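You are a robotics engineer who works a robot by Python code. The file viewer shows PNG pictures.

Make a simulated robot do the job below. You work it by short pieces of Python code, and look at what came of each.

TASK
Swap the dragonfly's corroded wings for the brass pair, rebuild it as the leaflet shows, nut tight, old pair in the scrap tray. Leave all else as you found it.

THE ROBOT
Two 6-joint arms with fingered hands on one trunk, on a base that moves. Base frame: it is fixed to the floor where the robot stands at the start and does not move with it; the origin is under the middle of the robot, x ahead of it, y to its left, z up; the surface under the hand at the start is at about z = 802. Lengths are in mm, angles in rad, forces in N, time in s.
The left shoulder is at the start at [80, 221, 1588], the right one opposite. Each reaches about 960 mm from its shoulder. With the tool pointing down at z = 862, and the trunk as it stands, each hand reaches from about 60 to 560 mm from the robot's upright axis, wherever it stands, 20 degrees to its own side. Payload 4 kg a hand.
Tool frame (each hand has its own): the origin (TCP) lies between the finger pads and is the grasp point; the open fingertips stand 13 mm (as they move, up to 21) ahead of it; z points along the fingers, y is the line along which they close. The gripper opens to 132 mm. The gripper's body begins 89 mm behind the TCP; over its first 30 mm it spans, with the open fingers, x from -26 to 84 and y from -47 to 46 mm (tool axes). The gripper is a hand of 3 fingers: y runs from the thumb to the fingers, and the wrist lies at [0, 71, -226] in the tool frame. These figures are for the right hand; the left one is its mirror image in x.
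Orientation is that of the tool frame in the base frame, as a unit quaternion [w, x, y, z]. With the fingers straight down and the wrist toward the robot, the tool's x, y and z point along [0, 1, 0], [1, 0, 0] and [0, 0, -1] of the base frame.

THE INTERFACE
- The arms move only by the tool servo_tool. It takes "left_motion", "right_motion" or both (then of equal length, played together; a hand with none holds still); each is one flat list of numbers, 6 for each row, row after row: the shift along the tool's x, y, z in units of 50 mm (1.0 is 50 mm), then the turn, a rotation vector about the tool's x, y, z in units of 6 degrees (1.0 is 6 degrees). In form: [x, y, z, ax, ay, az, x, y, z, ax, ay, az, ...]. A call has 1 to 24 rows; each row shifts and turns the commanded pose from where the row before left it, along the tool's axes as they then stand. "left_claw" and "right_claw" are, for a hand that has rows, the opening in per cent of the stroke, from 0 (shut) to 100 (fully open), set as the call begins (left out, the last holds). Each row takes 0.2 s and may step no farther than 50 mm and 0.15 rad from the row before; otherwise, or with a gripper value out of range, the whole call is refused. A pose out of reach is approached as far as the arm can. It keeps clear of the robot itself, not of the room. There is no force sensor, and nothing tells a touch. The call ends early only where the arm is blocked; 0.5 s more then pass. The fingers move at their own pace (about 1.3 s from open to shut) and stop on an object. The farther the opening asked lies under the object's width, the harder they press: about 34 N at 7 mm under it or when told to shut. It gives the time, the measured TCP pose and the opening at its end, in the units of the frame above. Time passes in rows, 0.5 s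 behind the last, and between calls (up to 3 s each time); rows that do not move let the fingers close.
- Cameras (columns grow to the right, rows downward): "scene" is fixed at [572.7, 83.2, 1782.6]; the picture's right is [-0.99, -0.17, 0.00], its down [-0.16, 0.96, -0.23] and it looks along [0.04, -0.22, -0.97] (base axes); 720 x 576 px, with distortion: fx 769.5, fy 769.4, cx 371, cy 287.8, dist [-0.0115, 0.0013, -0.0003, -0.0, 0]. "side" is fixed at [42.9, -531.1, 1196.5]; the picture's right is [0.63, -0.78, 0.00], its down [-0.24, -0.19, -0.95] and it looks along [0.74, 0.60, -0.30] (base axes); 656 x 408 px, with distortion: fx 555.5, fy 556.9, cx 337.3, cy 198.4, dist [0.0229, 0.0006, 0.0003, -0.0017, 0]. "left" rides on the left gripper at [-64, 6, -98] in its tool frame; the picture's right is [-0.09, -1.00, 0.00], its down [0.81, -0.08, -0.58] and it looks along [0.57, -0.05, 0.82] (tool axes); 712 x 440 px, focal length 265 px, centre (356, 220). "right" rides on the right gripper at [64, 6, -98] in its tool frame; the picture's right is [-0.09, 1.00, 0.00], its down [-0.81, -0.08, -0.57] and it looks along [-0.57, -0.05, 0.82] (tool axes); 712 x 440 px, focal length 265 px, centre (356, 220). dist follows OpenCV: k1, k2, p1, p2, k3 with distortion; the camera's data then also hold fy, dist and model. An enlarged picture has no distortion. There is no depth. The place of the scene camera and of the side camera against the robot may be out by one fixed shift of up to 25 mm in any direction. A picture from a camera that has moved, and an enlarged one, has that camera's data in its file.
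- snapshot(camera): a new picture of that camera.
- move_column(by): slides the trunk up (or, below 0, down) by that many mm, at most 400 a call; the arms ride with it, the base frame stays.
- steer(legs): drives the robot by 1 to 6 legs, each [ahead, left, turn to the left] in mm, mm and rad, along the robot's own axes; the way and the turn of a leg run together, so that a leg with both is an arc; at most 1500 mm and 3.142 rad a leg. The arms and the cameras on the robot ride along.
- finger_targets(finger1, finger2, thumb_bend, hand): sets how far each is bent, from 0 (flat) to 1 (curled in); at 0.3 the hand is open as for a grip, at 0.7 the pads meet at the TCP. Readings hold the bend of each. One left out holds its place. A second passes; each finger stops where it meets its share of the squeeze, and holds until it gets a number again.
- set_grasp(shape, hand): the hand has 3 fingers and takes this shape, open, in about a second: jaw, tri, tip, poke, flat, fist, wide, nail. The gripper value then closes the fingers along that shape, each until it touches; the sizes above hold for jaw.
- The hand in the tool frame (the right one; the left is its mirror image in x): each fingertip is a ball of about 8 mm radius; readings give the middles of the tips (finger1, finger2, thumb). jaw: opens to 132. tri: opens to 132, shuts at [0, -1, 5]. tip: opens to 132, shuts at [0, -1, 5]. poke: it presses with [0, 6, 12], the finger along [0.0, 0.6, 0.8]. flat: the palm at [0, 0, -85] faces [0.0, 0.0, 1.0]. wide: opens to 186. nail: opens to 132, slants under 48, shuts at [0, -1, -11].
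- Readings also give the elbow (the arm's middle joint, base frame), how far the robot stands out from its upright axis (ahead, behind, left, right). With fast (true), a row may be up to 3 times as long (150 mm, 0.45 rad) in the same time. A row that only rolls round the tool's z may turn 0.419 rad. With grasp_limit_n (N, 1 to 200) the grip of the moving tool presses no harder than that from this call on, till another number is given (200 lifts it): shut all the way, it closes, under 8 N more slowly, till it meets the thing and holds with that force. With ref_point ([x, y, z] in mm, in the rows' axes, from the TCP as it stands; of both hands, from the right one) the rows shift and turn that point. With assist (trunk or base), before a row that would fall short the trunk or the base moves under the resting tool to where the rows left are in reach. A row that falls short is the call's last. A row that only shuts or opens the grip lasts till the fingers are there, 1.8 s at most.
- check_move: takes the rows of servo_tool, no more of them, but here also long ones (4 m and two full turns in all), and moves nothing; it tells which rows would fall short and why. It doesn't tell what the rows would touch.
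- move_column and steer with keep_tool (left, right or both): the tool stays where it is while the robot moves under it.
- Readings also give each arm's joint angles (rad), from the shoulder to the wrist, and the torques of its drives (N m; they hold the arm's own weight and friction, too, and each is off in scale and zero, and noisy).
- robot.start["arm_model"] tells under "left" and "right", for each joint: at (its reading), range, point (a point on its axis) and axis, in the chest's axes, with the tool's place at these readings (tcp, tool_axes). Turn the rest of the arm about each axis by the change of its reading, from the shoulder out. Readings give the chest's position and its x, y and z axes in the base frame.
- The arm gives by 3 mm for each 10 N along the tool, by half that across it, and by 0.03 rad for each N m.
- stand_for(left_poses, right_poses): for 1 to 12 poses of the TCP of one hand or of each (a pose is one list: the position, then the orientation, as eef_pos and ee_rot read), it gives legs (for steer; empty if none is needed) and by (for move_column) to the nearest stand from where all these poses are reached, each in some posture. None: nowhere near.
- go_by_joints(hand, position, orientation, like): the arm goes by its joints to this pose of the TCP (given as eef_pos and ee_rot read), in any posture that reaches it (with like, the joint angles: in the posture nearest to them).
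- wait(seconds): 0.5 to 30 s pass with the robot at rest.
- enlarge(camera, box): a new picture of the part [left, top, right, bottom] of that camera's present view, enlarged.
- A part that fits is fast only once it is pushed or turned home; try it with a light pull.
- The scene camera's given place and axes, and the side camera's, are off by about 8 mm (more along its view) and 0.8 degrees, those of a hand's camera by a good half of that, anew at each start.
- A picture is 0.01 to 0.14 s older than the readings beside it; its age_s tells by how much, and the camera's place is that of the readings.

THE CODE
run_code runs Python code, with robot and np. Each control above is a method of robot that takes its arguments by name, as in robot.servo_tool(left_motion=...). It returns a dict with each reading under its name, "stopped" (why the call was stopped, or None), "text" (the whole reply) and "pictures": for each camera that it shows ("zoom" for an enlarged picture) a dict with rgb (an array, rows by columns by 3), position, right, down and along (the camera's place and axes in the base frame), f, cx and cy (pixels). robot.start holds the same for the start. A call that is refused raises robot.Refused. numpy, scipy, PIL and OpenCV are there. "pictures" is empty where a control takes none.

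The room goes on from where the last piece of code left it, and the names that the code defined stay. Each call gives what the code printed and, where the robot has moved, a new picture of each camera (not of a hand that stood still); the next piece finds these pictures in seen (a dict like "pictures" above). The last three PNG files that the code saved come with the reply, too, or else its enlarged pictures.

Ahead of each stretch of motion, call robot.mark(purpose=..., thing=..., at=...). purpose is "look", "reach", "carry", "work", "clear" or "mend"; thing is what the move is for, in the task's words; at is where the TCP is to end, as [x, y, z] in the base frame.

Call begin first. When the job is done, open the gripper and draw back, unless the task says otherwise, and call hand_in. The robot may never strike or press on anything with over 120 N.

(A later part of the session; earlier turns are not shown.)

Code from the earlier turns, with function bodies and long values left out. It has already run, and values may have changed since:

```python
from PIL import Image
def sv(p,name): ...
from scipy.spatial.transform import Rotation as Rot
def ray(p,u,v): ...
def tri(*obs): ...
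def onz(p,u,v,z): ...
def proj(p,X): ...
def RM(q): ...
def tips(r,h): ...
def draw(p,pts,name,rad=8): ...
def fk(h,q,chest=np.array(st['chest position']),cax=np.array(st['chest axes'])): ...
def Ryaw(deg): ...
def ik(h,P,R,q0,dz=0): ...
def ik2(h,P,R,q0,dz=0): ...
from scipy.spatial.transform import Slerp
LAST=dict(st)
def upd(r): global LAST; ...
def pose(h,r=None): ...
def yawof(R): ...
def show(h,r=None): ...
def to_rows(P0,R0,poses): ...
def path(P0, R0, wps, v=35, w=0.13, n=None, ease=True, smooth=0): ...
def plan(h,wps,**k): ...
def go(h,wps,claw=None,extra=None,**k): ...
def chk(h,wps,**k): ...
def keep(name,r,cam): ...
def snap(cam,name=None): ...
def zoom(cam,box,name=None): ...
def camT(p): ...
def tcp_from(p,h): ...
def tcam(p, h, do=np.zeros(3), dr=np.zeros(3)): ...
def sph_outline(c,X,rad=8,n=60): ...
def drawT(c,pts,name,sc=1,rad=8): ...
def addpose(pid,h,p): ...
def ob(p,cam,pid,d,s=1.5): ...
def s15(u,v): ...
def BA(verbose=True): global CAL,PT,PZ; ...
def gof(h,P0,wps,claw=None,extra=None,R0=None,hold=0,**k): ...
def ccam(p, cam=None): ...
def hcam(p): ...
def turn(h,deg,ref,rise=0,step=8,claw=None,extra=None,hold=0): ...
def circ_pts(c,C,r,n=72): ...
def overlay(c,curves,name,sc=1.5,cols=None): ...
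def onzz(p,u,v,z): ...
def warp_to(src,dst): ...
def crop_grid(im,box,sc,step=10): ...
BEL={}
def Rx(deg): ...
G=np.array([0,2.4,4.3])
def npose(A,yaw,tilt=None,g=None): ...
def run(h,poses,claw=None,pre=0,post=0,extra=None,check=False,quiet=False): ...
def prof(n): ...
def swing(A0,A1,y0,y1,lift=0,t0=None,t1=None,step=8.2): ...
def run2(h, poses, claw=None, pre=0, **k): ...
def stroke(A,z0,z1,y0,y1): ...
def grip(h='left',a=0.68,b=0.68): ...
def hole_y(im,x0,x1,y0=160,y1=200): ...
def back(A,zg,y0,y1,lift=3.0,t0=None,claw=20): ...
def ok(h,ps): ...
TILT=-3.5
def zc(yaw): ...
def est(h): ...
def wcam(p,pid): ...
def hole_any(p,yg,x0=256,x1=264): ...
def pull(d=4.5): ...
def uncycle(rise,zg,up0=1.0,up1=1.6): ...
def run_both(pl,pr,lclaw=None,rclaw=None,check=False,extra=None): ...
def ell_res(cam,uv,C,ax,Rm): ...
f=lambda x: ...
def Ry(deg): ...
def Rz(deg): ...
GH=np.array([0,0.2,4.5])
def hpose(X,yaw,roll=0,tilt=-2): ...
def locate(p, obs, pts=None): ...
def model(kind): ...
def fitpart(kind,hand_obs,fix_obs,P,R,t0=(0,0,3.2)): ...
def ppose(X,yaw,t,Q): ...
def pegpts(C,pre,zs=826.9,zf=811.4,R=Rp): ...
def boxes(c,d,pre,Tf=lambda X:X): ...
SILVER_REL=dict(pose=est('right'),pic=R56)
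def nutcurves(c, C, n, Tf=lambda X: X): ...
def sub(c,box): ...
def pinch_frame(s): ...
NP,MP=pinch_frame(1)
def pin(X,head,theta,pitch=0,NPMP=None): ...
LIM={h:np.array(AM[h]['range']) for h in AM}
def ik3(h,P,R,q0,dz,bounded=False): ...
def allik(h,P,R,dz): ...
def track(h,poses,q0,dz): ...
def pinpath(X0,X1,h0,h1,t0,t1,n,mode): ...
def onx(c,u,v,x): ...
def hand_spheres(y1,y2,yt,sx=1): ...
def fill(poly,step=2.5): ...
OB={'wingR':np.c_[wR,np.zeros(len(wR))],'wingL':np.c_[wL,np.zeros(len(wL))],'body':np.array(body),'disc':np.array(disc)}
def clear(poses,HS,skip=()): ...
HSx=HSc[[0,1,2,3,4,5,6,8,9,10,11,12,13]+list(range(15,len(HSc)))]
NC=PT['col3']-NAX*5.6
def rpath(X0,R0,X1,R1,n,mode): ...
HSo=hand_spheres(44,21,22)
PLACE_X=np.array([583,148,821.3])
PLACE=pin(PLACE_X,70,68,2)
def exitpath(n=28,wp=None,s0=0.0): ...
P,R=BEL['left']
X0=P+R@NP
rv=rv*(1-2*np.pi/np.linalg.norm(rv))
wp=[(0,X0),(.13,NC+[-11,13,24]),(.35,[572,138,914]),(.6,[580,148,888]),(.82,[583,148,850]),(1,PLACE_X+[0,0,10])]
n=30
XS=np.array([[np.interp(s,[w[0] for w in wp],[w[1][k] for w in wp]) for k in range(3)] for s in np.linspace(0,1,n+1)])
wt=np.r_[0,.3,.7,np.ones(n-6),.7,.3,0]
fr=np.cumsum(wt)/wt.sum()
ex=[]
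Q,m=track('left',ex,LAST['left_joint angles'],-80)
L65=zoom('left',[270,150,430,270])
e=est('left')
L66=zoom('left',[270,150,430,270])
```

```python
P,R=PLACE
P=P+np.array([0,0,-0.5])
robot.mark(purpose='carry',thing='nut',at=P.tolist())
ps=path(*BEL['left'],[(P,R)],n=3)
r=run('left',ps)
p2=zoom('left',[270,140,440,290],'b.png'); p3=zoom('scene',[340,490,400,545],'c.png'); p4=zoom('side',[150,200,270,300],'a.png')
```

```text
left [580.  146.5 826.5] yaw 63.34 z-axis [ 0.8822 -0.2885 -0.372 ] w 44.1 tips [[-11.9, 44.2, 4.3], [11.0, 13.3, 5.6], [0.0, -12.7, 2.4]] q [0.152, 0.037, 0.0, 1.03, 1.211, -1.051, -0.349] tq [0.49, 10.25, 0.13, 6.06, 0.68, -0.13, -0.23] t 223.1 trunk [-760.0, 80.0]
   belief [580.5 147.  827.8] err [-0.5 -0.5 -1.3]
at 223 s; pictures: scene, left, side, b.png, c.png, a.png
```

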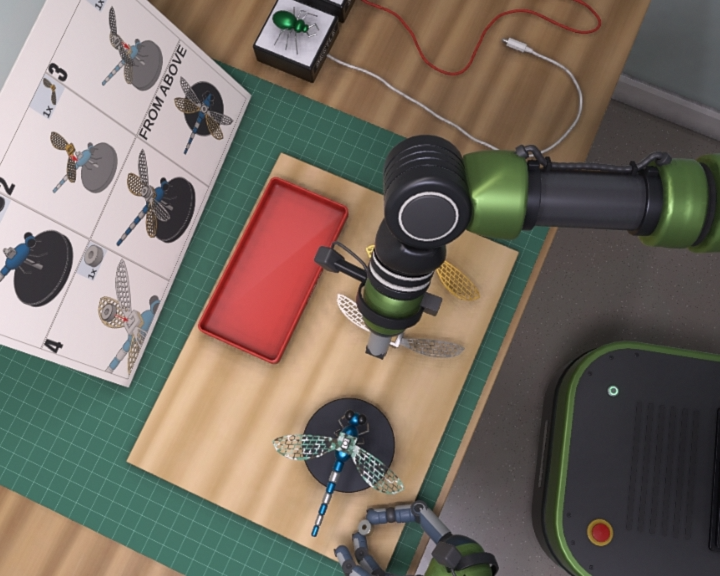

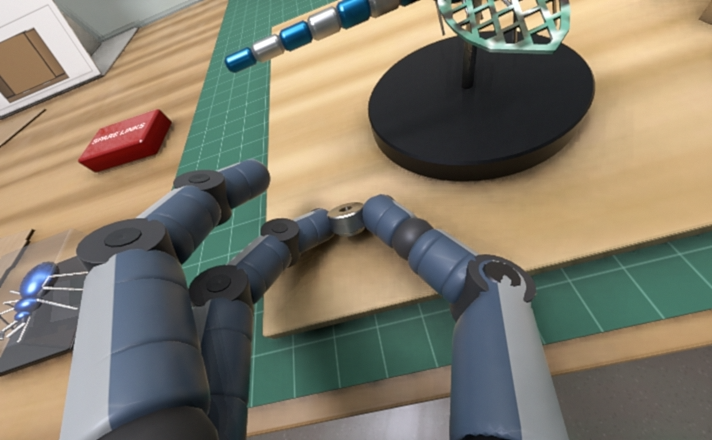

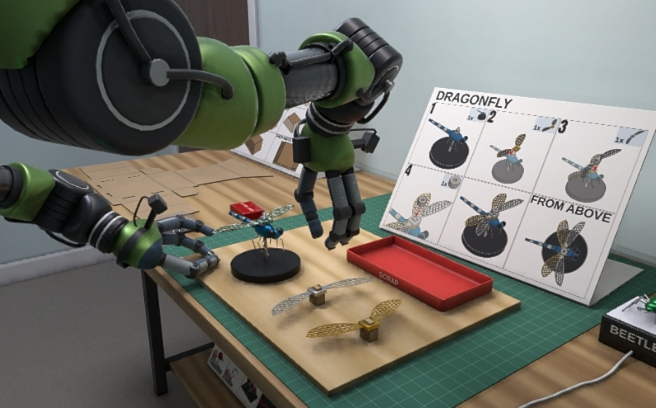

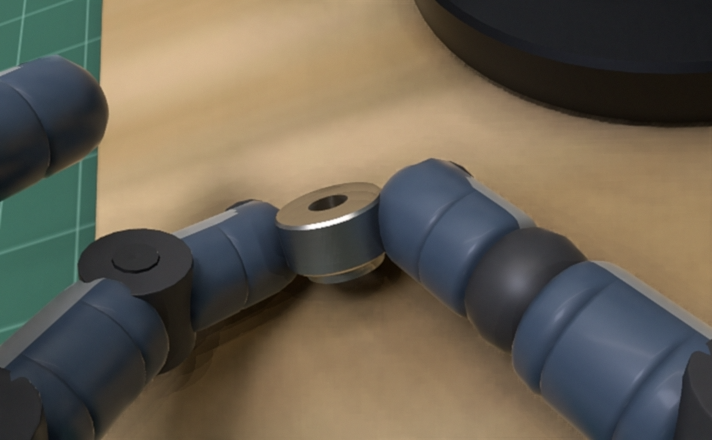

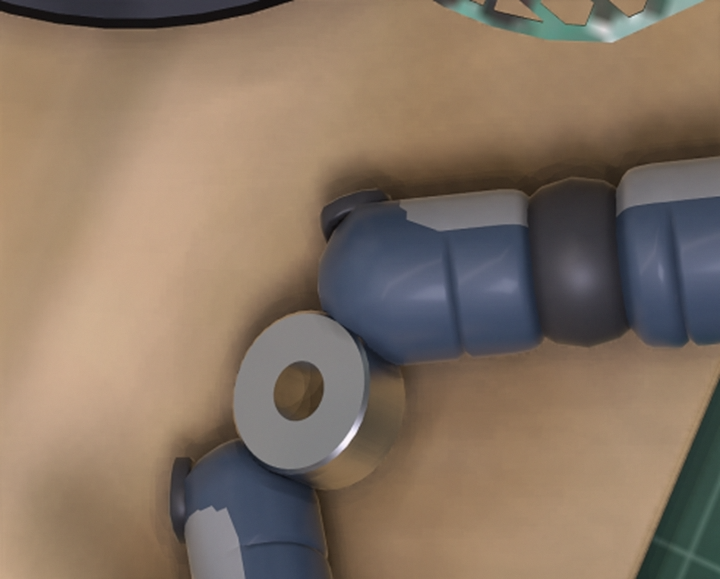

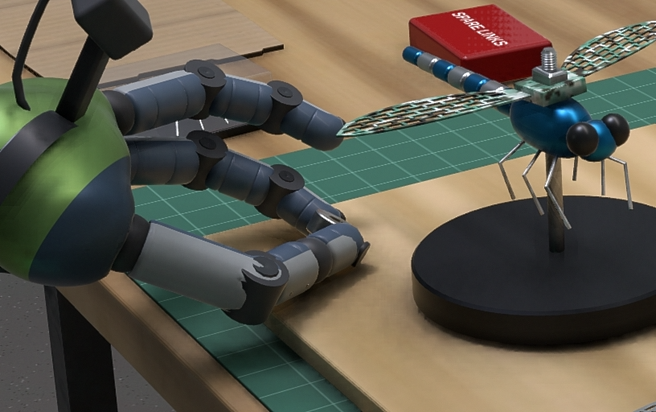

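```python
print(PT.keys() if isinstance(PT,dict) else PT)
print(est('left')[0])
```

```text
dict_keys(['bL', 'bR', 'bpeg', 'col', 'col3', 'eL2', 'eR2', 'eyeL', 'eyeR', 'gBL', 'gBR', 'gFL', 'gFR', 'hBR', 'hFL', 'hFR', 'nut', 'oL', 'oL2', 'oR', 'oR2', 'oR3', 'peg', 'sL', 'sR', 'sR2', 'stud'])
[580.15261306 146.97082191 826.93728654]
at 223 s; pictures: none, as the robot has not moved
```

```python
c=hcam(p2)
P,R=est('left')
cw=dict(position=P+R@np.array(c['position']),right=R@c['right'],down=R@c['down'],along=R@c['along'],f=c['f'],cx=c['cx'],cy=c['cy'],rgb=c['rgb'])
cs=ccam(p3,'scene')
X,e=tri((cw,327,205),(cs,299,390));print(X,e)
# nut axis from the outline of the top face
def f(x):
    n=Rot.from_rotvec([x[3],x[4],0]).as_matrix()@[0,0,1.]
    r=list(proj(cw,x[:3])-(327,205))+list(proj(cs,x[:3])-(299,390))
    return r
print('tool',R.T@(X-P))
print(R@MP)
```

```text
[585.4 148.5 825.2] [0.1, 0.1]
tool [1.09421248 2.88475309 4.83451327]
[[-0.36041788  0.33464106  0.8706976 ]
 [ 0.09445505  0.94172791 -0.32284175]
 [-0.92799633 -0.03411615 -0.37102411]]
at 223 s; pictures: none, as the robot has not moved
```

```python
robot.mark(purpose='clear',thing='nut',at=BEL['left'][0].tolist())
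r=upd(robot.finger_targets(finger2=0.63,thumb_bend=0.64,hand='left'));show('left')
p2=zoom('left',[270,140,440,290],'b.png'); p3=zoom('scene',[340,490,400,545],'c.png')
```

```text
left [580.1 146.5 826. ] yaw 63.18 z-axis [ 0.8812 -0.2911 -0.3724] w 43.4 tips [[-11.9, 44.2, 4.3], [12.3, 17.9, 6.2], [-0.3, -12.5, 3.4]] q [0.152, 0.037, 0.0, 1.03, 1.21, -1.052, -0.347] tq [0.18, 9.19, 0.19, 6.64, 0.58, -0.12, -0.15] t 224.5 trunk [-760.0, 80.0]
at 224 s; pictures: scene, side, b.png, c.png
```

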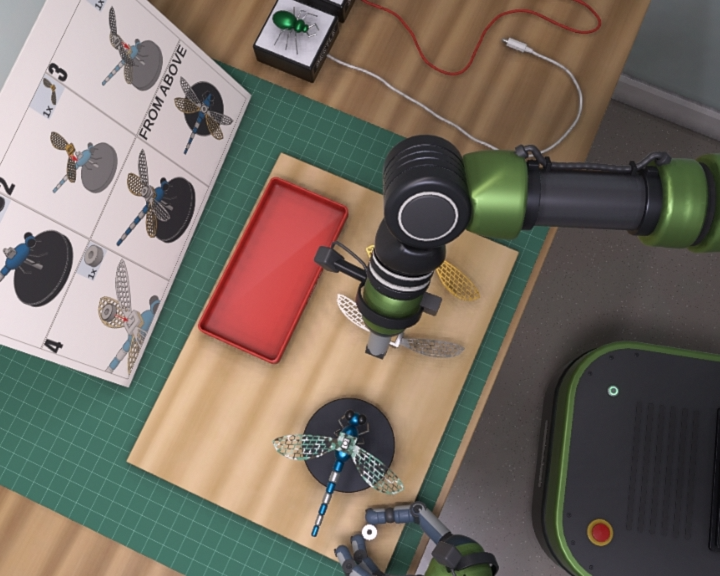

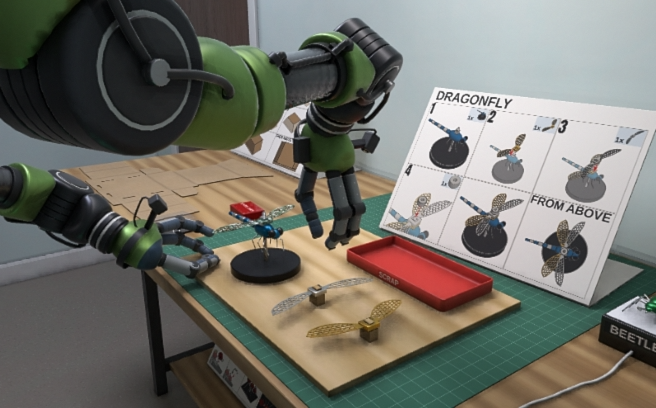

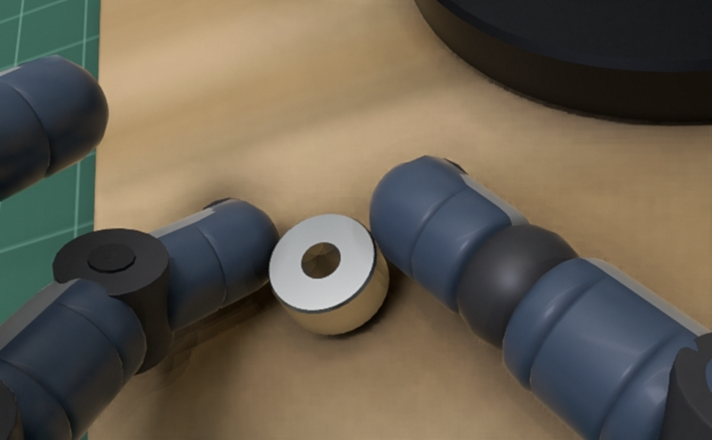

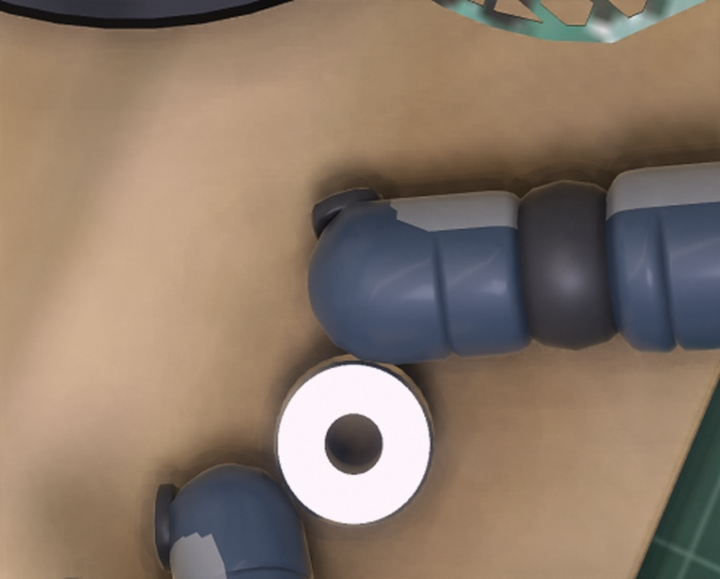

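```python
print(LIM)
cs=ccam(p3,'scene');c=hcam(p2);P,R=est('left')
cw=dict(position=P+R@np.array(c['position']),right=R@c['right'],down=R@c['down'],along=R@c['along'],f=c['f'],cx=c['cx'],cy=c['cy'],rgb=c['rgb'])
print(tri((cw,321,259),(cs,354,443)), onzz(cs,354,443,822.4))
print(OB.keys() if isinstance(OB,dict) else type(OB))
show('right')
```

```text
{'left': array([[-1.8675 ,  1.8675 ],
       [-1.15192,  2.16421],
       [ 0.     ,  0.     ],
       [ 0.03491,  2.56563],
       [-2.86234,  2.86234],
       [-2.00713,  2.00713],
       [-3.00197,  3.00197]]), 'right': array([[-1.8675 ,  1.8675 ],
       [-1.15192,  2.16421],
       [ 0.     ,  0.     ],
       [ 0.03491,  2.56563],
       [-2.86234,  2.86234],
       [-2.00713,  2.00713],
       [-3.00197,  3.00197]])}
(array([578.3, 153.4, 822.6]), [0.0, 0.0]) [578.32483087 153.33881123 822.4       ]
dict_keys(['wingR', 'wingL', 'body', 'disc'])
right [589.1 -95.7 921. ] yaw -102.29 z-axis [-0.0076 -0.0334 -0.9994] w 27.8 tips [[12.2, 20.7, 5.0], [-11.7, 21.1, 6.0], [0.4, -21.4, 4.0]] q [-0.127, 0.318, 0.0, 1.319, 0.628, -1.414, 1.883] tq [-0.42, 14.44, 0.68, 7.8, 0.37, 0.18, 0.08] t 224.5 trunk [-760.0, 80.0]
at 224 s; pictures: none, as the robot has not moved
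```

```python
NUT=np.array([578.3,153.4,822.5])
print(GH,G,TILT)
for dz in (-80,-120,-150,-180):
    print('dz',dz)
    for nm,X,yaw in (('post',[620,57.4,896.3],-100),('brass',[557.4,-191.2,832.6],-104.7),('tray',[748,-147,820],-175),('tray2',[740,-145,820],-172),('tray3',[740,-145,820],-185),('tray4',[740,-145,820],-30)):
        s=allik('right',*hpose(X,yaw),dz)
        print('  ',nm,[q.round(2).tolist() for q in s if q[5]<0])
    for yaw in (150,100,60,0,-90):
        s=allik('left',*npose(NUT+[0,0,0],yaw),dz)
        print('   L nut',yaw,[q.round(2).tolist() for q in s if q[5]<0])
```

```text
[0.  0.2 4.5] [0.  2.4 4.3] -3.5
dz -80
   post [[-0.39, 0.59, 0.0, 0.84, 0.62, -1.12, 1.94]]
   brass [[0.07, 0.25, 0.0, 1.17, 0.67, -1.34, 1.63]]
   tray []
   tray2 []
   tray3 []
   tray4 []
   L nut 150 [[-0.09, 0.23, 0.0, 1.17, 0.34, -0.84, 2.55]]
   L nut 100 [[-0.03, 0.35, 0.0, 1.0, 0.66, -1.27, 1.6]]
   L nut 60 [[-0.04, 0.5, 0.0, 0.77, 0.55, -1.59, 1.01]]
   L nut 0 [[-0.12, 0.69, 0.0, 0.43, 0.07, -1.75, 0.11]]
   L nut -90 [[-0.24, 0.44, 0.0, 0.86, -0.62, -1.49, -1.22]]
dz -120
   post [[-0.39, 0.56, 0.0, 1.01, 0.59, -1.23, 2.03]]
   brass [[0.07, 0.23, 0.0, 1.32, 0.66, -1.44, 1.71]]
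   tray []
   tray2 []
   tray3 []
   tray4 []
   L nut 150 [[-0.09, 0.2, 0.0, 1.33, 0.31, -0.96, 2.6]]
   L nut 100 [[-0.03, 0.31, 0.0, 1.17, 0.63, -1.38, 1.69]]
   L nut 60 [[-0.04, 0.44, 0.0, 0.99, 0.56, -1.73, 1.09]]
   L nut 0 [[-0.12, 0.56, 0.0, 0.78, 0.08, -1.97, 0.13]]
   L nut -90 [[-0.24, 0.39, 0.0, 1.06, -0.62, -1.61, -1.31]]
dz -150
   post [[-0.39, 0.55, 0.0, 1.11, 0.57, -1.31, 2.08]]
   brass [[0.07, 0.22, 0.0, 1.42, 0.65, -1.51, 1.76]]
   tray []
   tray2 []
   tray3 [[-0.13, 0.79, 0.0, 0.45, -0.24, -0.6, -2.76]]
   tray4 []
   L nut 150 [[-0.09, 0.2, 0.0, 1.43, 0.29, -1.05, 2.64]]
   L nut 100 [[-0.03, 0.3, 0.0, 1.28, 0.63, -1.46, 1.74]]
   L nut 60 [[-0.04, 0.42, 0.0, 1.11, 0.57, -1.81, 1.15]]
   L nut 0 []
   L nut -90 [[-0.24, 0.37, 0.0, 1.17, -0.62, -1.69, -1.36]]
dz -180
   post [[-0.39, 0.55, 0.0, 1.19, 0.56, -1.38, 2.13]]
   brass [[0.07, 0.22, 0.0, 1.5, 0.65, -1.58, 1.81]]
   tray []
   tray2 []
   tray3 [[-0.13, 0.71, 0.0, 0.69, -0.2, -0.76, -2.82]]
   tray4 []
   L nut 150 [[-0.09, 0.19, 0.0, 1.51, 0.28, -1.13, 2.66]]
   L nut 100 [[-0.03, 0.3, 0.0, 1.38, 0.62, -1.53, 1.79]]
   L nut 60 [[-0.04, 0.41, 0.0, 1.21, 0.59, -1.89, 1.2]]
   L nut 0 []
   L nut -90 [[-0.24, 0.37, 0.0, 1.27, -0.63, -1.77, -1.42]]
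at 224 s; pictures: none, as the robot has not moved
```

```python
for dz in (-80,-120,-150,-180):
  for yaw in (-160,-165,-170,-175,-180,-35,-25):
    row=[]
    for tilt in (-20,-12,-6,0,6,12,20):
        P,R=hpose([742,-147,820],yaw,0,tilt)
        q,c=ik3('right',P,R,[-.13,.7,0,.7,.3,-.7,2.8] if yaw<-100 else [-.2,.7,0,.7,.3,-1.4,.8],dz)
        row.append('%d:(e%.2f w%.2f r%.2f)'%(tilt,q[3],q[5],q[6]) if c<1e-7 else '%d:-'%tilt)
    print(dz,yaw,' '.join(row))
print(hpose([0,0,0],-180,0,10)[1][:,2])
p=zoom('scene',[180,165,380,375],'a.png');p4=zoom('side',[335,225,505,320],'b.png')
```

```text
-80 -160 -20:- -12:- -6:- 0:- 6:- 12:- 20:-
-80 -165 -20:- -12:- -6:- 0:- 6:- 12:- 20:(e0.27 w-0.19 r1.00)
-80 -170 -20:- -12:- -6:- 0:- 6:- 12:- 20:(e0.34 w-0.09 r0.87)
-80 -175 -20:- -12:- -6:- 0:- 6:- 12:- 20:(e0.35 w-0.06 r5.83)
-80 -180 -20:- -12:- -6:- 0:- 6:- 12:- 20:(e0.32 w-0.14 r5.27)
-80 -35 -20:- -12:- -6:- 0:- 6:- 12:- 20:-
-80 -25 -20:- -12:- -6:- 0:- 6:- 12:- 20:-
-120 -160 -20:- -12:- -6:- 0:- 6:(e0.45 w-0.43 r2.50) 12:(e0.63 w-0.41 r2.40) 20:(e0.74 w-0.34 r2.12)
-120 -165 -20:- -12:- -6:- 0:- 6:(e0.48 w-0.41 r2.72) 12:(e0.65 w-0.37 r2.65) 20:(e0.76 w-0.27 r2.39)
-120 -170 -20:- -12:- -6:- 0:- 6:(e0.50 w-0.39 r2.96) 12:(e0.67 w-0.35 r2.92) 20:(e0.78 w-0.22 r2.79)
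-120 -175 -20:- -12:- -6:- 0:- 6:(e0.50 w-0.39 r3.21) 12:(e0.67 w-0.34 r3.22) 20:(e0.78 w-0.21 r3.27)
-120 -180 -20:- -12:- -6:- 0:- 6:(e0.49 w-0.40 r3.45) 12:(e0.66 w-0.36 r3.51) 20:(e0.77 w-0.25 r3.72)
-120 -35 -20:- -12:- -6:- 0:- 6:- 12:- 20:-
-120 -25 -20:- -12:- -6:- 0:- 6:- 12:- 20:-
-150 -160 -20:- -12:- -6:- 0:(e0.52 w-0.61 r2.69) 6:(e0.71 w-0.59 r2.64) 12:(e0.83 w-0.53 r2.56) 20:(e0.91 w-0.43 r2.36)
-150 -165 -20:- -12:- -6:- 0:(e0.54 w-0.59 r2.85) 6:(e0.73 w-0.57 r2.82) 12:(e0.84 w-0.50 r2.76) 20:(e0.93 w-0.38 r2.60)
-150 -170 -20:- -12:- -6:- 0:(e0.55 w-0.59 r3.02) 6:(e0.74 w-0.55 r3.00) 12:(e0.85 w-0.48 r2.98) 20:(e0.94 w-0.34 r2.90)
-150 -175 -20:- -12:- -6:- 0:(e0.55 w-0.58 r3.19) 6:(e0.74 w-0.55 r3.19) 12:(e0.86 w-0.47 r3.20) 20:(e0.95 w-0.34 r3.23)
-150 -180 -20:- -12:- -6:- 0:(e0.54 w-0.59 r3.36) 6:(e0.74 w-0.56 r3.38) 12:(e0.85 w-0.49 r3.43) 20:(e0.94 w-0.36 r3.55)
-150 -35 -20:- -12:- -6:- 0:- 6:- 12:- 20:-
-150 -25 -20:- -12:- -6:- 0:- 6:- 12:- 20:-
-180 -160 -20:- -12:- -6:(e0.49 w-0.74 r2.77) 0:(e0.73 w-0.75 r2.75) 6:(e0.87 w-0.70 r2.71) 12:(e0.97 w-0.63 r2.64) 20:(e1.05 w-0.52 r2.50)
-180 -165 -20:- -12:- -6:(e0.50 w-0.74 r2.91) 0:(e0.74 w-0.74 r2.89) 6:(e0.89 w-0.68 r2.86) 12:(e0.98 w-0.60 r2.82) 20:(e1.07 w-0.47 r2.71)
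-180 -170 -20:- -12:- -6:(e0.51 w-0.73 r3.04) 0:(e0.75 w-0.73 r3.04) 6:(e0.89 w-0.67 r3.02) 12:(e0.99 w-0.59 r3.00) 20:(e1.08 w-0.45 r2.95)
-180 -175 -20:- -12:- -6:(e0.51 w-0.73 r3.18) 0:(e0.75 w-0.73 r3.18) 6:(e0.90 w-0.67 r3.19) 12:(e0.99 w-0.58 r3.19) 20:(e1.08 w-0.44 r3.21)
-180 -180 -20:- -12:- -6:(e0.51 w-0.73 r3.31) 0:(e0.75 w-0.73 r3.33) 6:(e0.89 w-0.68 r3.35) 12:(e0.99 w-0.59 r3.38) 20:(e1.07 w-0.46 r3.46)
-180 -35 -20:- -12:- -6:- 0:- 6:- 12:- 20:-
-180 -25 -20:- -12:- -6:- 0:- 6:- 12:- 20:-
[ 1.73648178e-01  2.12657685e-17 -9.84807753e-01]
at 224 s; pictures: a.png, b.png
```

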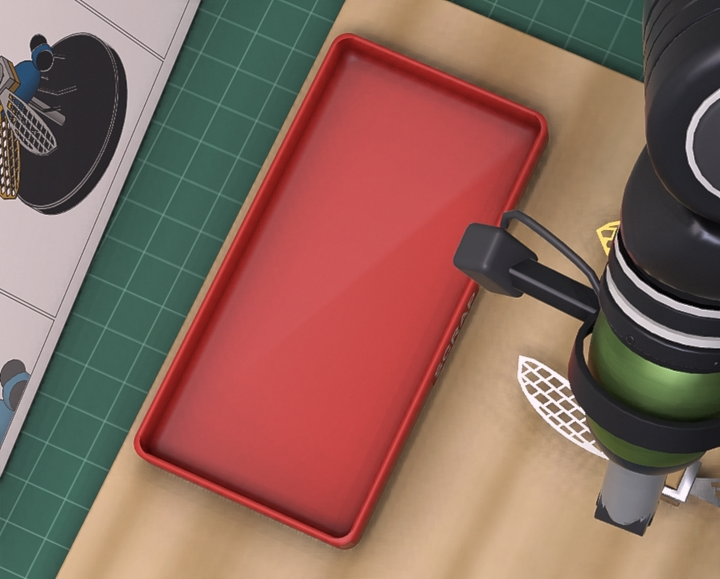

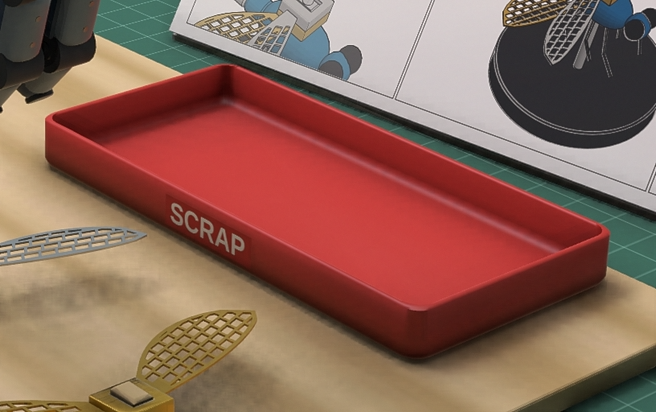

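```python
cs=ccam(p,'scene');cd=ccam(p4,'side')
TC=[]
for a,b in (((140,449),(226,68)),((348,543),(50,117)),((544,121),(417,310)),((346,38),(604,230))):
    X,e=tri((cs,*a),(cd,*b));print(X,e);TC.append(X)
TC=np.array(TC);print(TC.mean(0),np.linalg.norm(np.roll(TC,1,0)-TC,axis=1))
print('floor',tri((cs,153,447),(cd,228,101)),tri((cs,350,56),(cd,596,256)))
pw=zoom('scene',[265,400,415,520],'a.png');pz=zoom('side',[210,185,310,250],'b.png')
print(OB['wingR'][:5],len(OB['wingR']))
```

```text
[824.9 -52.9 832.2] [0.1, 0.1]
[724.9 -26.9 833.7] [1.2, 1.2]
[ 670.8 -234.   832.4] [0.4, 0.4]
[ 769.7 -259.6  833.9] [0.1, 0.1]
[ 747.575 -143.35   833.05 ] [213.9505083  103.33561825 214.05352134 102.1705437 ]
floor (array([822.7, -56.4, 817.6]), [0.3, 0.3]) (array([ 769.2, -256.3,  821.8]), [1.3, 1.3])
[[550.4519043   92.41888046 887.80585026   0.        ]
 [550.4519043   94.91888046 887.77423869   0.        ]
 [550.4519043   97.41888046 887.74262712   0.        ]
 [552.9519043   89.91888046 888.01415086   0.        ]
 [552.9519043   92.41888046 887.98253929   0.        ]] 333
at 224 s; pictures: a.png, b.png
```

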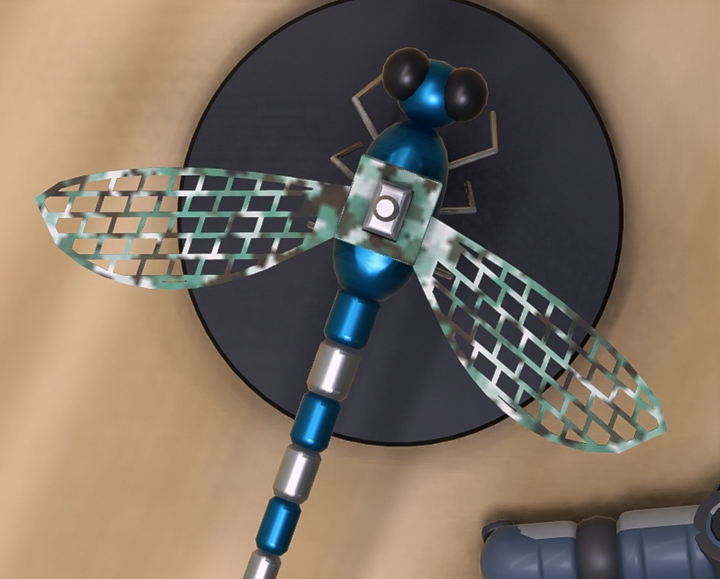

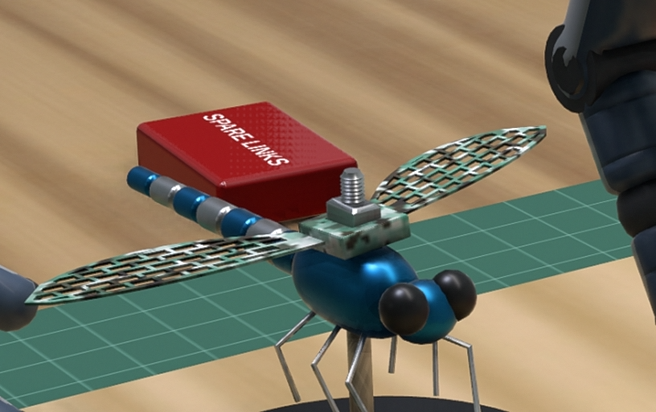

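```python
cs=ccam(pw,'scene')
outl=[(37,202),(60,182),(110,171),(190,166),(280,173),(350,186),(335,238),(290,262),(240,281),(170,290),(110,283),(70,258)]
ev=np.array([np.cos(np.radians(-100.1)),np.sin(np.radians(-100.1))]);R0=Ryaw(-100.1)
O=[]
for u,v in outl:
    X=onzz(cs,u,v,894+ (350-u)/313*6);O.append((R0.T@(X-[620,57.4,0]))[:2])
O=np.array(O);print(O.round(1))
WO=np.vstack([O,O*[-1,1],[[10,10],[-10,10]]])
TCen=np.array([747.6,-143.4]);ta=np.radians(-104.95);e1=np.array([np.cos(ta),np.sin(ta)]);e2=np.array([-e1[1],e1[0]]) # e2 away from robot
print(e2)
for yaw in (-160,-164,-168,-172):
    W=(Ryaw(yaw)[:2,:2]@WO.T).T
    a=W@e1;b=W@e2;print(yaw,'along',a.min().round(1),a.max().round(1),'across',b.min().round(1),b.max().round(1),'width',(b.max()-b.min()).round(1),'hub',(TCen-e1*(a.max()+a.min())/2-e2*(b.max()+b.min())/2).round(1))
for nm,hubpx in (('c',(385,209)),):
    print(onzz(cs,*hubpx,909.4))
print([onzz(cs,*q,896.3).round(1) for q in ((364,154),(445,182),(415,267),(335,238))])
print(tri((cs,385,209),(ccam(pz,'side'),352,172)))
```

```text
[[ 77.1 -25.5]
 [ 73.8 -19.4]
 [ 63.8 -13.2]
 [ 46.8  -6. ]
 [ 26.5  -0.5]
 [ 10.2   2.1]
 [  9.4 -10.2]
 [ 17.4 -18.8]
 [ 26.8 -26.7]
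 [ 41.2 -34. ]
 [ 54.8 -37.1]
 [ 65.4 -34.8]]
[ 0.96615132 -0.25797602]
-160 along -77.8 49.3 across -26.3 66.0 width 92.4 hub [ 724.7 -152. ]
-164 along -79.2 53.3 across -21.5 63.5 width 85.0 hub [ 723.9 -150.5]
-168 along -80.3 57.2 across -17.1 60.7 width 77.8 hub [ 723.6 -148.9]
-172 along -81.0 61.1 across -13.1 57.6 width 70.7 hub [ 723.6 -147.3]
[619.98411946  57.66130983 909.4       ]
[array([627.5,  45.8, 896.3]), array([607.8,  49.1, 896.3]), array([611.5,  69.4, 896.3]), array([630.9,  65.9, 896.3])]
(array([620. ,  57.6, 908.9]), [0.0, 0.0])
at 224 s; pictures: none, as the robot has not moved
```

```python
print(OB['body'][-8:].round(1))
# tail end from the pictures
pt=zoom('scene',[290,480,370,550],'a.png');ct=ccam(pt,'scene')
from matplotlib.path import Path as _P
```

```text
[[620.   57.4 870.    4. ]
 [620.   57.4 875.    4. ]
 [620.   57.4 880.    4. ]
 [620.   57.4 885.    4. ]
 [620.   57.4 890.    4. ]
 [620.   57.4 895.    4. ]
 [620.   57.4 900.    4. ]
 [620.   57.4 905.    4. ]]
Traceback (most recent call last):
  File "code108", line 4, in <module>
    from matplotlib.path import Path as _P
ModuleNotFoundError: No module named 'matplotlib'
at 224 s; pictures: a.png
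```

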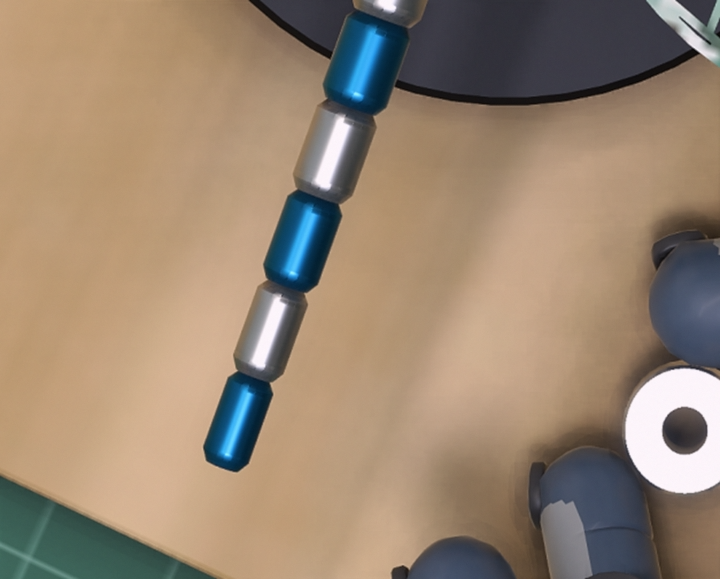

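```python
print('tail end',tri((ct,224,468),(ccam(pz,'side'),132,176)))
print(OB['body'][:,:].round(0)[::3])
HSo_=hand_spheres(21,21,21,1)
print(np.abs(HSo-HSo_).max() if HSo.shape==HSo_.shape else (HSo.shape,HSo_.shape))
for yaw in range(150,-181,-15):
    ps=[npose([578.3,153.4,822.5-3+h],yaw) for h in (0,15,30,45,60)]
    print(yaw,clear(ps[:1],HSo_),'|',{k:v[0] for k,v in clear(ps,HSo_).items()})
```

```text
tail end (array([638.9, 163.3, 880.1]), [0.1, 0.1])
[[620.  57. 880.  12.]
 [615.  29. 882.   9.]
 [626.  91. 880.   6.]
 [629. 106. 880.   6.]
 [631. 120. 880.   6.]
 [634. 135. 880.   6.]
 [636. 150. 880.   6.]
 [639. 165. 880.   6.]
 [626.  49. 894.   3.]
 [619.  50. 894.   3.]
 [612.  52. 894.   3.]
 [620.  57. 835.   4.]
 [620.  57. 850.   4.]
 [620.  57. 865.   4.]
 [620.  57. 880.   4.]
 [620.  57. 895.   4.]]
23.0
150 {'wingR': (27.4, 0, 21), 'wingL': (46.8, 0, 17), 'body': (-6.1, 0, 17), 'disc': (15.9, 0, 15), 'board': (-3.6, 0, 19)} | {'wingR': 27.4, 'wingL': 40.0, 'body': -13.6, 'disc': 15.9, 'board': -3.6}
135 {'wingR': (20.7, 0, 18), 'wingL': (41.9, 0, 17), 'body': (-1.9, 0, 17), 'disc': (10.2, 0, 15), 'board': (-3.6, 0, 19)} | {'wingR': 17.5, 'wingL': 34.7, 'body': -7.1, 'disc': 10.2, 'board': -3.6}
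120 {'wingR': (8.4, 0, 18), 'wingL': (40.6, 0, 17), 'body': (5.7, 0, 17), 'disc': (7.4, 0, 15), 'board': (-3.6, 0, 19)} | {'wingR': 4.4, 'wingL': 33.6, 'body': 2.2, 'disc': 7.4, 'board': -3.6}
105 {'wingR': (-2.4, 0, 18), 'wingL': (44.2, 0, 17), 'body': (16.2, 0, 17), 'disc': (7.6, 0, 15), 'board': (-3.6, 0, 19)} | {'wingR': -6.1, 'wingL': 37.8, 'body': 13.8, 'disc': 7.6, 'board': -3.6}
90 {'wingR': (-9.6, 0, 18), 'wingL': (53.1, 0, 17), 'body': (21.3, 0, 25), 'disc': (10.8, 0, 15), 'board': (-3.6, 0, 19)} | {'wingR': -9.6, 'wingL': 47.6, 'body': 21.3, 'disc': 10.8, 'board': -3.6}
75 {'wingR': (-9.7, 0, 18), 'wingL': (41.8, 0, 25), 'body': (21.3, 0, 25), 'disc': (16.8, 0, 15), 'board': (-3.6, 0, 19)} | {'wingR': -9.7, 'wingL': 41.8, 'body': 21.3, 'disc': 16.8, 'board': -3.6}
60 {'wingR': (-3.9, 0, 18), 'wingL': (31.4, 0, 25), 'body': (14.9, 0, 4), 'disc': (24.4, 0, 15), 'board': (-3.6, 0, 19)} | {'wingR': -7.0, 'wingL': 31.4, 'body': 14.9, 'disc': 24.4, 'board': -3.6}
45 {'wingR': (7.6, 0, 18), 'wingL': (27.0, 0, 25), 'body': (5.8, 0, 4), 'disc': (33.2, 0, 15), 'board': (-3.6, 0, 19)} | {'wingR': 4.4, 'wingL': 27.0, 'body': 5.8, 'disc': 33.2, 'board': -3.6}
30 {'wingR': (16.7, 0, 25), 'wingL': (27.2, 0, 25), 'body': (0.3, 0, 4), 'disc': (33.7, 0, 0), 'board': (-3.6, 0, 19)} | {'wingR': 16.7, 'wingL': 27.2, 'body': 0.3, 'disc': 33.7, 'board': -3.6}
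15 {'wingR': (14.9, 0, 25), 'wingL': (34.0, 0, 25), 'body': (-2.4, 0, 4), 'disc': (28.3, 0, 0), 'board': (-3.6, 0, 19)} | {'wingR': 14.9, 'wingL': 34.0, 'body': -2.4, 'disc': 28.3, 'board': -3.6}
0 {'wingR': (16.1, 0, 25), 'wingL': (47.1, 0, 25), 'body': (-2.5, 0, 4), 'disc': (22.6, 0, 2), 'board': (-3.6, 0, 19)} | {'wingR': 16.1, 'wingL': 47.1, 'body': -2.5, 'disc': 22.6, 'board': -3.6}
-15 {'wingR': (17.3, 0, 25), 'wingL': (53.8, 0, 4), 'body': (-1.9, 0, 11), 'disc': (16.9, 0, 2), 'board': (-3.6, 0, 19)} | {'wingR': 17.3, 'wingL': 51.1, 'body': -1.9, 'disc': 16.9, 'board': -3.6}
-30 {'wingR': (18.7, 0, 25), 'wingL': (50.5, 0, 4), 'body': (-2.7, 0, 11), 'disc': (13.7, 0, 2), 'board': (-3.6, 0, 19)} | {'wingR': 18.4, 'wingL': 47.7, 'body': -2.7, 'disc': 13.7, 'board': -3.6}
-45 {'wingR': (12.8, 0, 4), 'wingL': (49.9, 0, 4), 'body': (-0.9, 0, 11), 'disc': (12.4, 0, 2), 'board': (-3.6, 0, 19)} | {'wingR': 8.4, 'wingL': 47.3, 'body': -0.9, 'disc': 12.4, 'board': -3.6}
-60 {'wingR': (6.1, 0, 4), 'wingL': (51.1, 0, 11), 'body': (3.5, 0, 11), 'disc': (13.4, 0, 2), 'board': (-3.6, 0, 19)} | {'wingR': 0.3, 'wingL': 48.4, 'body': 3.5, 'disc': 13.4, 'board': -3.6}
-75 {'wingR': (2.6, 0, 4), 'wingL': (49.8, 0, 11), 'body': (10.4, 0, 11), 'disc': (13.2, 0, 9), 'board': (-3.6, 0, 19)} | {'wingR': -4.4, 'wingL': 47.1, 'body': 10.4, 'disc': 13.2, 'board': -3.6}
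-90 {'wingR': (2.1, 0, 4), 'wingL': (51.7, 0, 11), 'body': (19.1, 0, 11), 'disc': (12.4, 0, 9), 'board': (-3.6, 0, 19)} | {'wingR': -4.4, 'wingL': 49.1, 'body': 19.1, 'disc': 12.4, 'board': -3.6}
-105 {'wingR': (3.1, 0, 11), 'wingL': (57.5, 0, 11), 'body': (29.0, 0, 11), 'disc': (14.0, 0, 9), 'board': (-3.6, 0, 19)} | {'wingR': -3.8, 'wingL': 55.1, 'body': 29.0, 'disc': 14.0, 'board': -3.6}
-120 {'wingR': (1.8, 0, 11), 'wingL': (66.0, 0, 11), 'body': (29.1, 0, 17), 'disc': (17.5, 0, 9), 'board': (-3.6, 0, 19)} | {'wingR': -5.1, 'wingL': 63.9, 'body': 27.4, 'disc': 17.5, 'board': -3.6}
-135 {'wingR': (3.9, 0, 11), 'wingL': (70.6, 0, 21), 'body': (16.1, 0, 17), 'disc': (23.4, 0, 9), 'board': (-3.6, 0, 19)} | {'wingR': -1.2, 'wingL': 70.6, 'body': 13.6, 'disc': 23.4, 'board': -3.6}
-150 {'wingR': (10.0, 0, 11), 'wingL': (68.2, 0, 21), 'body': (3.6, 0, 17), 'disc': (29.0, 0, 7), 'board': (-3.6, 0, 19)} | {'wingR': 6.5, 'wingL': 68.2, 'body': -0.2, 'disc': 29.0, 'board': -3.6}
-165 {'wingR': (19.2, 0, 11), 'wingL': (65.9, 0, 21), 'body': (-5.0, 0, 17), 'disc': (34.4, 0, 7), 'board': (-3.6, 0, 19)} | {'wingR': 16.8, 'wingL': 65.9, 'body': -11.8, 'disc': 34.4, 'board': -3.6}
-180 {'wingR': (27.7, 0, 12), 'wingL': (63.8, 0, 21), 'body': (-6.9, 0, 17), 'disc': (32.1, 0, 15), 'board': (-3.6, 0, 19)} | {'wingR': 27.4, 'wingL': 61.4, 'body': -15.4, 'disc': 32.1, 'board': -3.6}
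at 224 s; pictures: none, as the robot has not moved
```

```python
PL,RL=est('left');PR,RR=est('right');print(PL,PR,BEL['right'][0])
PARKL=npose([560,245,965],85)
sl=Slerp([0,1],Rot.from_matrix(np.array([RL,PARKL[1]])))
BEL['left']=(PL,RL)
pl=[(PL+[0.6,0,4],RL),(PL+[1.2,0,12],RL)]+path(PL+[1.2,0,12],RL,[(PL+[-3,22,45],sl(.12).as_matrix()),PARKL],v=25,w=0.115,smooth=1)
print(len(pl),clear(pl,hand_spheres(44,18,13,-1)),clear(pl,hand_spheres(44,18,13,1)))
Q,info=track('left',pl,LAST['left_joint angles'],-80);print(info,Q[-1].round(2))
# hub of the old pair
pw=zoom('scene',[325,420,370,465],'a.png');pz=zoom('side',[245,203,285,230],'b.png')
print([(k,v) for k,v in SILVER_REL.items() if k not in('p','pic')] if isinstance(SILVER_REL,dict) else [type(x) for x in SILVER_REL])
```

```text
[580.26919574 146.85626864 826.46678978] [589.79807157 -95.94523874 919.83684398] [590.07420907 -94.65087379 919.49027882]
16 {'wingR': (36.3, 3, 17), 'wingL': (95.3, 1, 7), 'body': (30.7, 3, 13), 'disc': (21.4, 0, 20), 'board': (-20.0, 0, 25)} {'wingR': (36.3, 3, 17), 'wingL': (96.4, 2, 20), 'body': (24.9, 2, 6), 'disc': (21.4, 0, 20), 'board': (3.4, 0, 19)}
{'cost': np.float64(0.0), 'margin': np.float64(0.11), 'sing': np.float64(1.06), 'elb': np.float64(1.04), 'step': np.float64(0.2)} [ 0.16  0.31  0.    1.48  0.65 -1.89  1.51]
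[('pose', (array([584.56657862, -78.57311038, 835.13020782]), array([[ 0.95901425, -0.28289455, -0.01619692],
       [-0.28333495, -0.95809541, -0.0421248 ],
       [-0.00360132,  0.04498743, -0.99898106]])))]
at 224 s; pictures: a.png, b.png
```

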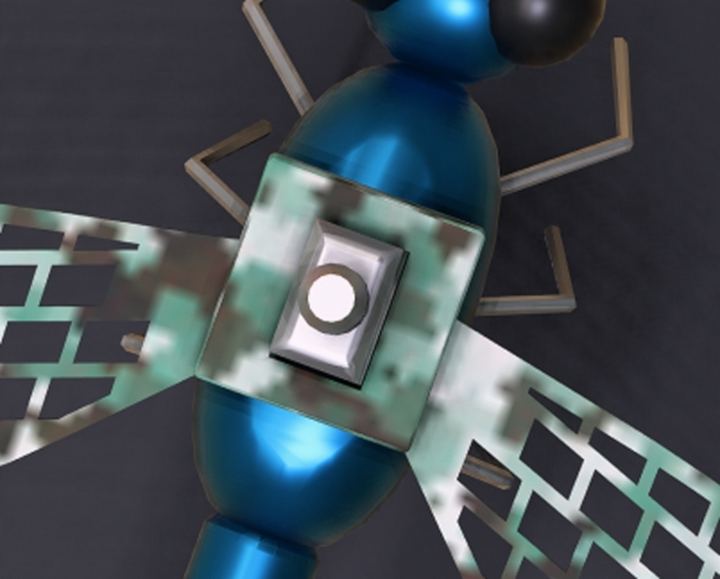

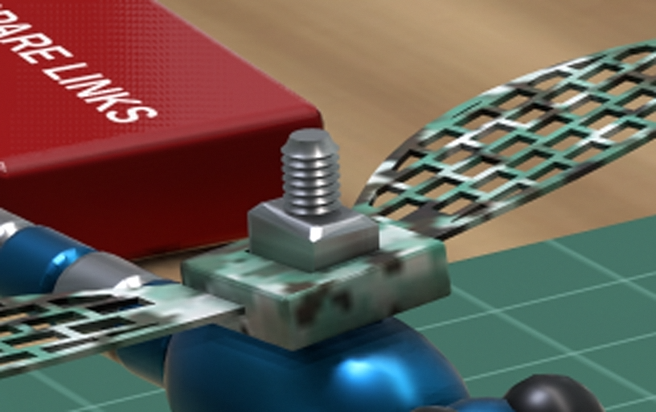

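```python
cs=ccam(pw,'scene');cd=ccam(pz,'side')
for a,b in (((273,153),(443,242)),((486,232),(293,294)),((409,450),(183,259))): print(tri((cs,*a),(cd,*b)))
print('stud',tri((cs,331,297),(cd,309,135)))
HUB=np.array([619.9,57.5,896.3])
BEL['right']=(PR,RR)
pre=hpose(HUB+[0,0,17],-100.1)
pr=path(PR,RR,[hpose([598,-55,932],-101.5),hpose([617,42,934],-100.1),hpose(HUB+[0,0,30],-100.1),pre],v=18,n=16,smooth=1)
print(np.array([p for p,_ in pr]).round(0))
HR=hand_spheres(21,21,21,-1)
print(clear(pr,HR))
# distance between the hands
dm=min((np.linalg.norm((a[0]+HSo_[:,:3]@a[1].T)[:,None]-(b[0]+HR[:,:3]@b[1].T)[None],axis=2)-HSo_[:,3,None]-HR[None,:,3]).min() for a,b in zip(pl,pr));print(dm)
run_both(pl,pr,check=True)
```

```text
(array([627.4,  46.1, 898.3]), [0.3, 0.3])
(array([608.4,  49.4, 897.2]), [0.3, 0.3])
(array([611.9,  68.9, 895.7]), [0.1, 0.1])
stud (array([619.9,  57.5, 909.4]), [0.2, 0.2])
[[591. -91. 922.]
 [592. -83. 925.]
 [594. -73. 929.]
 [597. -61. 933.]
 [599. -50. 936.]
 [601. -38. 937.]
 [604. -26. 937.]
 [606. -13. 937.]
 [609.  -1. 938.]
 [611.  11. 938.]
 [613.  23. 938.]
 [616.  35. 938.]
 [618.  47. 935.]
 [619.  55. 930.]
 [620.  58. 923.]
 [620.  58. 918.]]
{'wingR': (16.2, 15, 20), 'wingL': (15.1, 15, 19), 'body': (10.1, 15, 14), 'disc': (77.0, 15, 20), 'board': (91.1, 15, 19)}
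83.3117492441114
every row is in reach
left fingertips at the last pose, as now bent (base frame): [[575.0, 285.0, 967.0], [549.0, 262.0, 965.0], [558.0, 230.0, 966.0]]
right fingertips at the last pose, as now bent (base frame): [[628.0, 36.0, 914.0], [604.0, 39.0, 913.0], [624.0, 80.0, 914.0]]
at 224 s; pictures: scene, side
```

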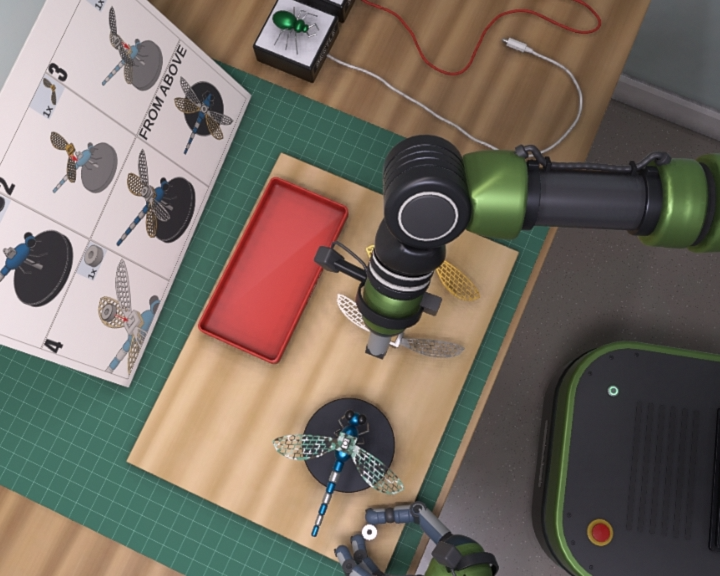

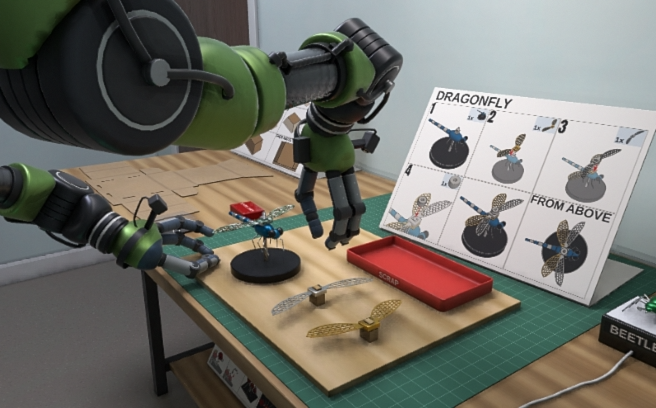

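```python
robot.mark(purpose='reach',thing='corroded wings',at=pre[0].tolist())
r=run_both(pl,pr,rclaw=20.5)
p=zoom('right',[265,135,425,265],'a.png');pz=zoom('side',[235,190,300,240],'b.png');pn=zoom('scene',[340,500,400,555],'c.png')
print(est('right')[0])
```

```text
left [559.2 242.2 968.9] yaw 85.30 z-axis [ 0.0025  0.0599 -0.9982] w 49.4 tips [[-11.9, 44.2, 4.3], [12.1, 19.1, 5.1], [-0.5, -18.5, 3.9]] q [0.161, 0.297, 0.0, 1.503, 0.654, -1.899, 1.513] tq [-0.38, 15.82, -0.23, 7.04, 0.36, -0.12, 0.04] t 228.2 trunk [-760.0, 80.0]
   belief [559.8 242.4 969.1] err [-0.6 -0.2 -0.2]
right [619.5  57.1 918.4] yaw -100.44 z-axis [-0.0036 -0.0398 -0.9992] w 27.8 tips [[12.2, 20.7, 5.0], [-11.7, 21.1, 6.0], [0.4, -21.4, 4.0]] q [-0.393, 0.55, 0.0, 0.955, 0.592, -1.173, 2.0] tq [-0.02, 17.9, 0.3, 7.02, 0.44, 0.34, -0.12] t 228.2 trunk [-760.0, 80.0]
   belief [620.   57.9 917.8] err [-0.5 -0.8  0.6]
[620.44481631  57.54381371 918.50333707]
at 228 s; pictures: scene, right, left, side, a.png, b.png, c.png
```

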